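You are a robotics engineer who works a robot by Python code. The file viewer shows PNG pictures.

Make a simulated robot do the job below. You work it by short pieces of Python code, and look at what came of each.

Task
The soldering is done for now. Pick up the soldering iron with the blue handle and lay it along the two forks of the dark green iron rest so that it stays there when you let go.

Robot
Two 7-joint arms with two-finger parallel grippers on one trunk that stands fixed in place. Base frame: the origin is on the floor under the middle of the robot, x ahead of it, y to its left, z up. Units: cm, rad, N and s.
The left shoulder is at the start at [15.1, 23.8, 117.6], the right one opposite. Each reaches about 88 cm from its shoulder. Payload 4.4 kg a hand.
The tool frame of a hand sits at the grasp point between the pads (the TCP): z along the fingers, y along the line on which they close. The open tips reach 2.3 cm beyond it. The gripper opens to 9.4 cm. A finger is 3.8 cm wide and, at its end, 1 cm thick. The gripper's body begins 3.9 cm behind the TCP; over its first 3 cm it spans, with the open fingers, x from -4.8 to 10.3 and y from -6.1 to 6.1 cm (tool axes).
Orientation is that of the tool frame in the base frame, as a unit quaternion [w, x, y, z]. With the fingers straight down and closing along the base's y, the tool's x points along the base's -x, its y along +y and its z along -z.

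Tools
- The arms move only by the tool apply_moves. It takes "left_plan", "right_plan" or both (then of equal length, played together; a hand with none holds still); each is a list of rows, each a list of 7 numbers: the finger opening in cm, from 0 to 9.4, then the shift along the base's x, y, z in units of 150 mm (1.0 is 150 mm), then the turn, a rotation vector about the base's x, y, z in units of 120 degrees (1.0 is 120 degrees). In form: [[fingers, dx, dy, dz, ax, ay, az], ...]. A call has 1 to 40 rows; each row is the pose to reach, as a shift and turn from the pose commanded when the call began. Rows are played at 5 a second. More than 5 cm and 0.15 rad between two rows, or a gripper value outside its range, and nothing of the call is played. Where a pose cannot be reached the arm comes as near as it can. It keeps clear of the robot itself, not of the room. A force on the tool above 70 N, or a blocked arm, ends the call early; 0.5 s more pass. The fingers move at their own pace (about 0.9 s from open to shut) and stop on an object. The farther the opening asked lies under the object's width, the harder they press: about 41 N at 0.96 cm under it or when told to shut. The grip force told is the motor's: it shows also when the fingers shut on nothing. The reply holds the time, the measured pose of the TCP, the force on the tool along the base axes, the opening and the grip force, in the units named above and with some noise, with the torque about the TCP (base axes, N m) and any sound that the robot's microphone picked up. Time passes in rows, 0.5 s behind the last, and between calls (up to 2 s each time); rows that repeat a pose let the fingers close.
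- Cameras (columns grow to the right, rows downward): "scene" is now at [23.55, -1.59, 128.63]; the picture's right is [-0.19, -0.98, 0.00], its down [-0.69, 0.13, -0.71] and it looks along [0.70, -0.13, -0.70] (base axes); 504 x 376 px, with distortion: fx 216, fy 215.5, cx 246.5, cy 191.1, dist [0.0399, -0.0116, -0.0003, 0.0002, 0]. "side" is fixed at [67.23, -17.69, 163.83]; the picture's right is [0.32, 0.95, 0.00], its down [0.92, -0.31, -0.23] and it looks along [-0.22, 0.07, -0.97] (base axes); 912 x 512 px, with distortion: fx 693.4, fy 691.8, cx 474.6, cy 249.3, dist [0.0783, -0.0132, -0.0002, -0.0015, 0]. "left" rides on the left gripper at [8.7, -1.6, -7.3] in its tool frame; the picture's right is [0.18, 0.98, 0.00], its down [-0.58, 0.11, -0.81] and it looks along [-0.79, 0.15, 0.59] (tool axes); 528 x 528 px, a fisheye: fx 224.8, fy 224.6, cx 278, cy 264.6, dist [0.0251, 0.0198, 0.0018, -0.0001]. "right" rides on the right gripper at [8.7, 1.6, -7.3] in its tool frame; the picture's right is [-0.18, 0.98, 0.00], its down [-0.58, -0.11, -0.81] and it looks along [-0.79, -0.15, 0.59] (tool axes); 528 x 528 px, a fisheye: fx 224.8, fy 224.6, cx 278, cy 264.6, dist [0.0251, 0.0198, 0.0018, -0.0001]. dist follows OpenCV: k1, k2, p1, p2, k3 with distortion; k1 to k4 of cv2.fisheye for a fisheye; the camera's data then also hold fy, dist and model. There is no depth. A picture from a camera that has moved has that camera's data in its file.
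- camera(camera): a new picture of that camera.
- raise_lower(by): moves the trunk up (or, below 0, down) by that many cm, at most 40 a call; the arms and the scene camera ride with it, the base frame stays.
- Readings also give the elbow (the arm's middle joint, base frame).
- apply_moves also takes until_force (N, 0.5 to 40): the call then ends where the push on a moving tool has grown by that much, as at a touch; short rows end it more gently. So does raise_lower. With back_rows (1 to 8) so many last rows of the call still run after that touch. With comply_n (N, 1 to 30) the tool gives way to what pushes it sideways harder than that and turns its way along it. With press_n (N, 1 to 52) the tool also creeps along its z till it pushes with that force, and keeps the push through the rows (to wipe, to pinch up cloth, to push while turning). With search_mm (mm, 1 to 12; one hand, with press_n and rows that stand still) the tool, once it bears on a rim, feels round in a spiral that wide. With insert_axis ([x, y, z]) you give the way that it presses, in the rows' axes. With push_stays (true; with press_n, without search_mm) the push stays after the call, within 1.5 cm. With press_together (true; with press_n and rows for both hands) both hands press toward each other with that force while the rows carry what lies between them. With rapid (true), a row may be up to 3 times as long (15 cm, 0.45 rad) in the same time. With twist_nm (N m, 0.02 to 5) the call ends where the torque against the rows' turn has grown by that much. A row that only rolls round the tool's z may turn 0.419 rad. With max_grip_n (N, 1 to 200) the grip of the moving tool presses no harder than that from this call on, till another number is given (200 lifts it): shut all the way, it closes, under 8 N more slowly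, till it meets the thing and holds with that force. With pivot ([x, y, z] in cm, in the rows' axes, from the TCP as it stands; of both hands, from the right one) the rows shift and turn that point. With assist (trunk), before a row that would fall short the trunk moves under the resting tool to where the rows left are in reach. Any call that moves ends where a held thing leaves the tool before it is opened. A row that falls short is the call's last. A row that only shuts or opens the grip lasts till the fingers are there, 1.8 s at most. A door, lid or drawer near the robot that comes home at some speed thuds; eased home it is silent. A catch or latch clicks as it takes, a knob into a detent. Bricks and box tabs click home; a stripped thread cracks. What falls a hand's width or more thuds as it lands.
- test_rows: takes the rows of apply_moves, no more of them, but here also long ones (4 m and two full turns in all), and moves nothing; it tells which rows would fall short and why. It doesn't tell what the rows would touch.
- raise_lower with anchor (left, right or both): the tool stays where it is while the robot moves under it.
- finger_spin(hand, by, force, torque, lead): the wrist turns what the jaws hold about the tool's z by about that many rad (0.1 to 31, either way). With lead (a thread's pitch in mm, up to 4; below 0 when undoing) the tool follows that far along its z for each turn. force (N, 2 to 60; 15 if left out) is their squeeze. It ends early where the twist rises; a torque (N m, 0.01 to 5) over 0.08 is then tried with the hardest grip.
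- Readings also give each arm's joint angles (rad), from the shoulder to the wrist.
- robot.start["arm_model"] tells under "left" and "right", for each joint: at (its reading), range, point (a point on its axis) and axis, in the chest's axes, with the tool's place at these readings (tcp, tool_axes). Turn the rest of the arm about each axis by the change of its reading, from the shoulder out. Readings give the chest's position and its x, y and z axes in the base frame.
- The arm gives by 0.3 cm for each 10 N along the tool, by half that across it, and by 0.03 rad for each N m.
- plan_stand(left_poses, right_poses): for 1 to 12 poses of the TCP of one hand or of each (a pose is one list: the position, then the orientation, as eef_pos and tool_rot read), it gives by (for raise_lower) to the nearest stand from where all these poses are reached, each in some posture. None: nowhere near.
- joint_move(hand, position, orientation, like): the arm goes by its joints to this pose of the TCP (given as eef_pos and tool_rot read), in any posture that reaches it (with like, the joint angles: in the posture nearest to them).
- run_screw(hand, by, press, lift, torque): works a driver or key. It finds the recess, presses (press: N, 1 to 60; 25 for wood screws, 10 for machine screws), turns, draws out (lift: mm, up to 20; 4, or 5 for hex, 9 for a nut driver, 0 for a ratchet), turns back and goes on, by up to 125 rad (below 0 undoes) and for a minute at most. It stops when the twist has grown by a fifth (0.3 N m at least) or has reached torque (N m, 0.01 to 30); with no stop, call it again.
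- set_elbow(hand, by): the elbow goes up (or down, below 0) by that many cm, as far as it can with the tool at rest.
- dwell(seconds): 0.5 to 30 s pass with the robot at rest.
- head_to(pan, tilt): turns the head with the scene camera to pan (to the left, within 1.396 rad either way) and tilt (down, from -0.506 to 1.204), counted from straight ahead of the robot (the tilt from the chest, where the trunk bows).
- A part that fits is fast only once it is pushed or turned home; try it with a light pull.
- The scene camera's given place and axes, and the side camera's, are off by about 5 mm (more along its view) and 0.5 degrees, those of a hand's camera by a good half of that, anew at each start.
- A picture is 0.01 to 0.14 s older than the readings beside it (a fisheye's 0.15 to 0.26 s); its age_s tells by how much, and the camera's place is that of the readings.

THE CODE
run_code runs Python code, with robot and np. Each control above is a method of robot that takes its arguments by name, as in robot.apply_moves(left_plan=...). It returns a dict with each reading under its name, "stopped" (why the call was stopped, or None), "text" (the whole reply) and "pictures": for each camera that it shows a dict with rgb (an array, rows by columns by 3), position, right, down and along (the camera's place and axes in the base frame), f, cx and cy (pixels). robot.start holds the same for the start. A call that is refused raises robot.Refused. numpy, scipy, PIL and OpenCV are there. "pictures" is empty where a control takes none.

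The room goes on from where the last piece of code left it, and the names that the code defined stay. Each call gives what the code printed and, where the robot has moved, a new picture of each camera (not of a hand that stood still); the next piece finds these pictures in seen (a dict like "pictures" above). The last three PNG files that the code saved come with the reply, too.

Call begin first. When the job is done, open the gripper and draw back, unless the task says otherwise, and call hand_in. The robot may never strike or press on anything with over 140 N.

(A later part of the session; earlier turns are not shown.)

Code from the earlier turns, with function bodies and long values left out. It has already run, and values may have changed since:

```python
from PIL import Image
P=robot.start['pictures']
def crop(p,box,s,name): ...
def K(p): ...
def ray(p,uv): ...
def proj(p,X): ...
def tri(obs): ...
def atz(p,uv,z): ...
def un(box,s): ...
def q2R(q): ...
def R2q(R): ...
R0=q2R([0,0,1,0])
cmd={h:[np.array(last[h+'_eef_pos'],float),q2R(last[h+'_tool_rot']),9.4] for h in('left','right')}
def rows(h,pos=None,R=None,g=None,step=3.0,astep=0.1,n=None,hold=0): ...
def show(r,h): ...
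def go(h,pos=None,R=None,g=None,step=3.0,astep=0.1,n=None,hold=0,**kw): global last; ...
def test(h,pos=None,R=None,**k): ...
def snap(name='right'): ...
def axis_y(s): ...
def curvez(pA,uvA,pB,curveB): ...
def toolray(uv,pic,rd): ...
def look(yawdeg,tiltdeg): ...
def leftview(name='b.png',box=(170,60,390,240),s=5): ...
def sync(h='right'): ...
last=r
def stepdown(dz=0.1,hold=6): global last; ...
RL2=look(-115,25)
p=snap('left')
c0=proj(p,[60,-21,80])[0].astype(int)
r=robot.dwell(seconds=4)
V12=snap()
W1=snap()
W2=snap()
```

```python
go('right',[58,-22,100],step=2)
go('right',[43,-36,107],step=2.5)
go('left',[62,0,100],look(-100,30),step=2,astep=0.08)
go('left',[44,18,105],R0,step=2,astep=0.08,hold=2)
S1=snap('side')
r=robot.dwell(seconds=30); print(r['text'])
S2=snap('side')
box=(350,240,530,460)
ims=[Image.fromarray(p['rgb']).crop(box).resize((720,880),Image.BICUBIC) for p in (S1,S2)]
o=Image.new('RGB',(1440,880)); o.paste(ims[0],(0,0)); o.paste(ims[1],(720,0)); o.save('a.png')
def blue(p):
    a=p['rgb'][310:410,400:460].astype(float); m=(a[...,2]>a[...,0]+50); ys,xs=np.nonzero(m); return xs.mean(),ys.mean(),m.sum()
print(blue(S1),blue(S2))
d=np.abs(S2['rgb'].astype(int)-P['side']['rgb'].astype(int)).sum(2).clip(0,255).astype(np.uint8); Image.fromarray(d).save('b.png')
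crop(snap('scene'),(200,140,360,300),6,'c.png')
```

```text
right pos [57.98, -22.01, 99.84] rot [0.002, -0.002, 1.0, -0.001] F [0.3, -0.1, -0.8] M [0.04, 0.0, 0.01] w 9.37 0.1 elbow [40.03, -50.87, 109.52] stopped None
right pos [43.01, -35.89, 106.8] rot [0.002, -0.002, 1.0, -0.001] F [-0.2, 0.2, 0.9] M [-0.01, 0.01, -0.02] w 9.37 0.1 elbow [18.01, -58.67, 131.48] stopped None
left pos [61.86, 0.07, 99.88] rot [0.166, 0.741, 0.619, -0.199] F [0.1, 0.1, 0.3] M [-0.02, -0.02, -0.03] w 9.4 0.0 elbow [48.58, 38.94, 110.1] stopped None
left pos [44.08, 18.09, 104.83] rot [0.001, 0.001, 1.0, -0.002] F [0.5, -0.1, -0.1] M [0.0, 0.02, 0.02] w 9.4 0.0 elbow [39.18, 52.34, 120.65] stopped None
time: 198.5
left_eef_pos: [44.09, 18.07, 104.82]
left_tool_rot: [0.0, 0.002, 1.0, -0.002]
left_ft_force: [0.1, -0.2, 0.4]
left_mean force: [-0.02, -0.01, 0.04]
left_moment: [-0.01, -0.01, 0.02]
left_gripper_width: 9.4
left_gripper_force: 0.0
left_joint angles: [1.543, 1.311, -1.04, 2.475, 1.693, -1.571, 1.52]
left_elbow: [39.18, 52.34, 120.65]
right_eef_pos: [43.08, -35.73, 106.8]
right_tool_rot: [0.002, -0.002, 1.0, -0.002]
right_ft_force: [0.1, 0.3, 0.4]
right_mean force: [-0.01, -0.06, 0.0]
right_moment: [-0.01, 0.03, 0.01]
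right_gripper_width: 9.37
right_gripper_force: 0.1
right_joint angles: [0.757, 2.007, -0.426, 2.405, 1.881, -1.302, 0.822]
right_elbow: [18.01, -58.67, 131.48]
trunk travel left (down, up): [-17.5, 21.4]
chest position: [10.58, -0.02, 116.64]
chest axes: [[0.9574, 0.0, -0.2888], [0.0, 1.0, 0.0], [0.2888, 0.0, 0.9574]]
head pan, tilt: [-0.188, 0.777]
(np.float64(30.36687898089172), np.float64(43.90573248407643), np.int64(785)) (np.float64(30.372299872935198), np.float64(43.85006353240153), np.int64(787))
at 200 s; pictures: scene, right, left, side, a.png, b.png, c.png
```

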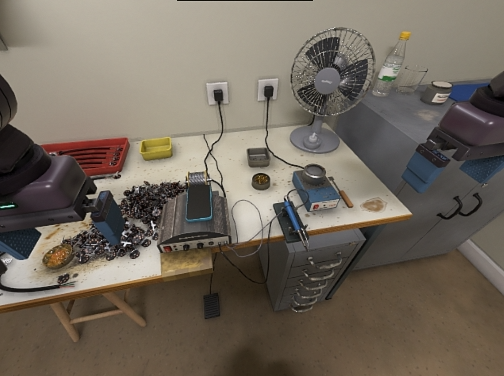

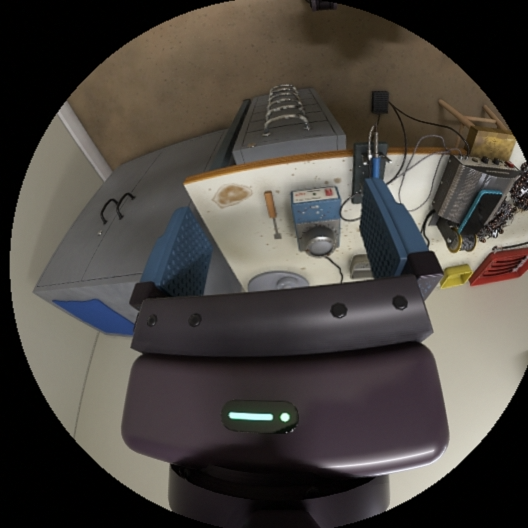

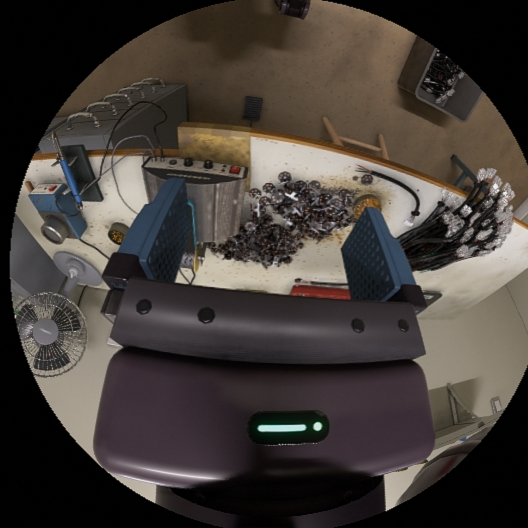

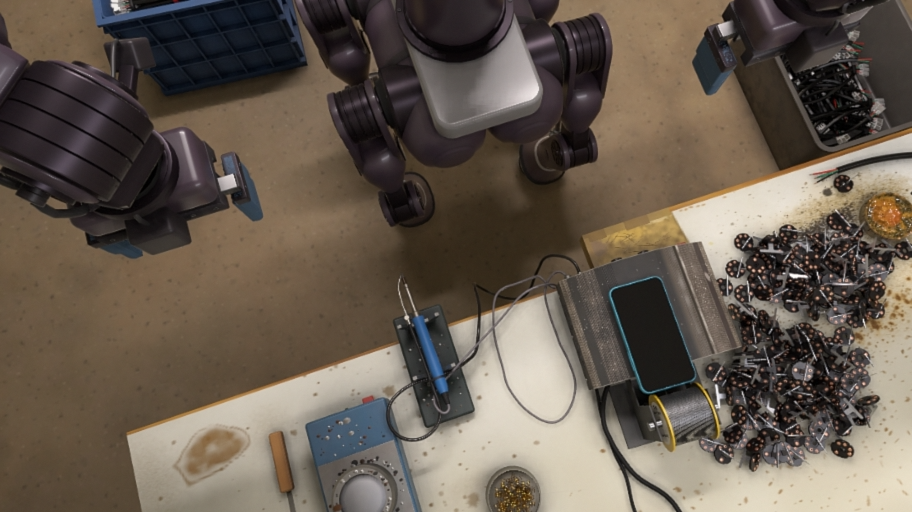

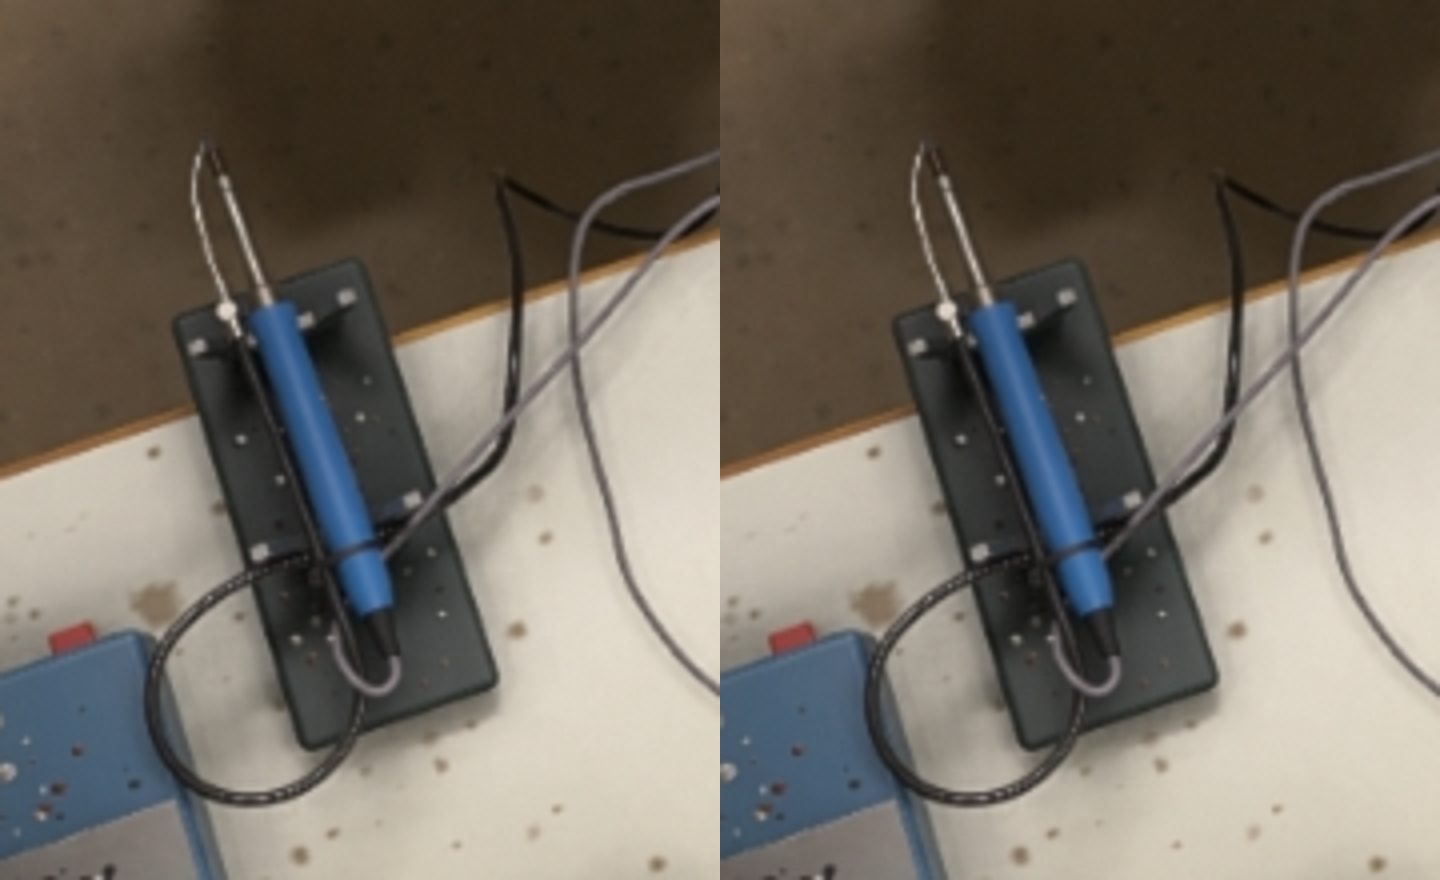

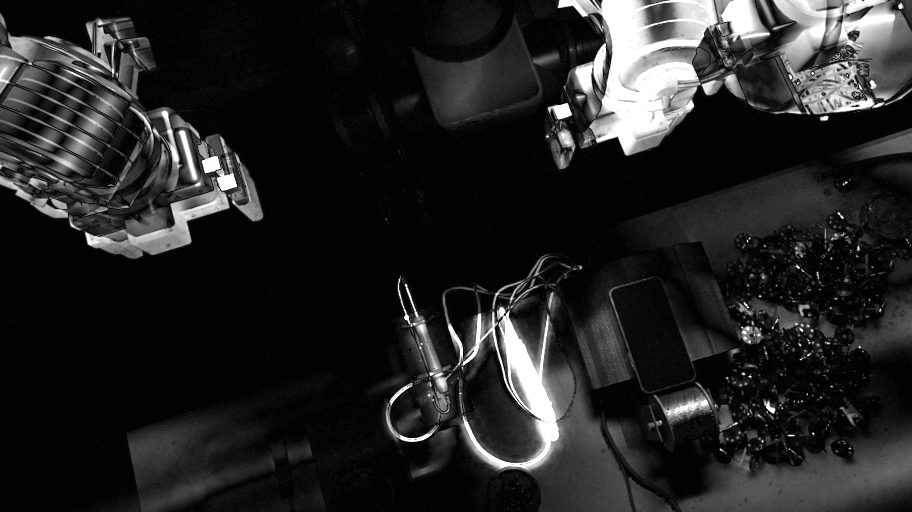

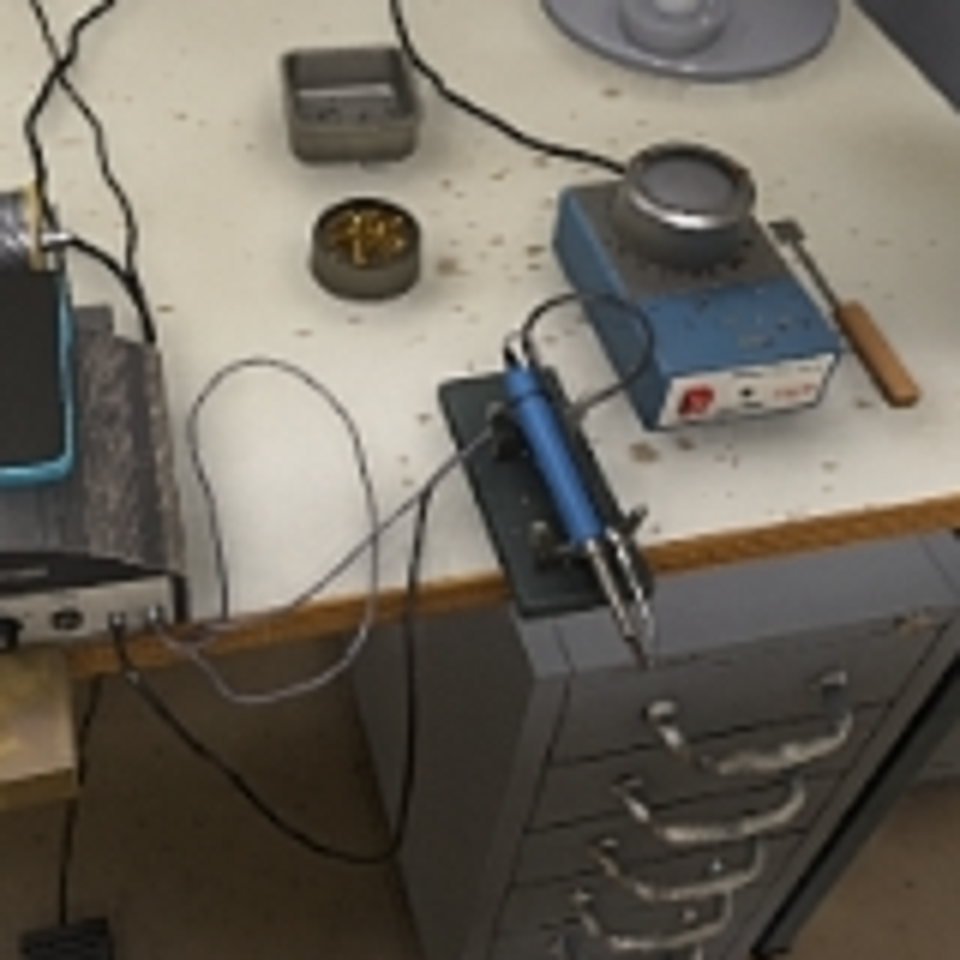

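Request:
hand_in()

```text
Handed in.
```

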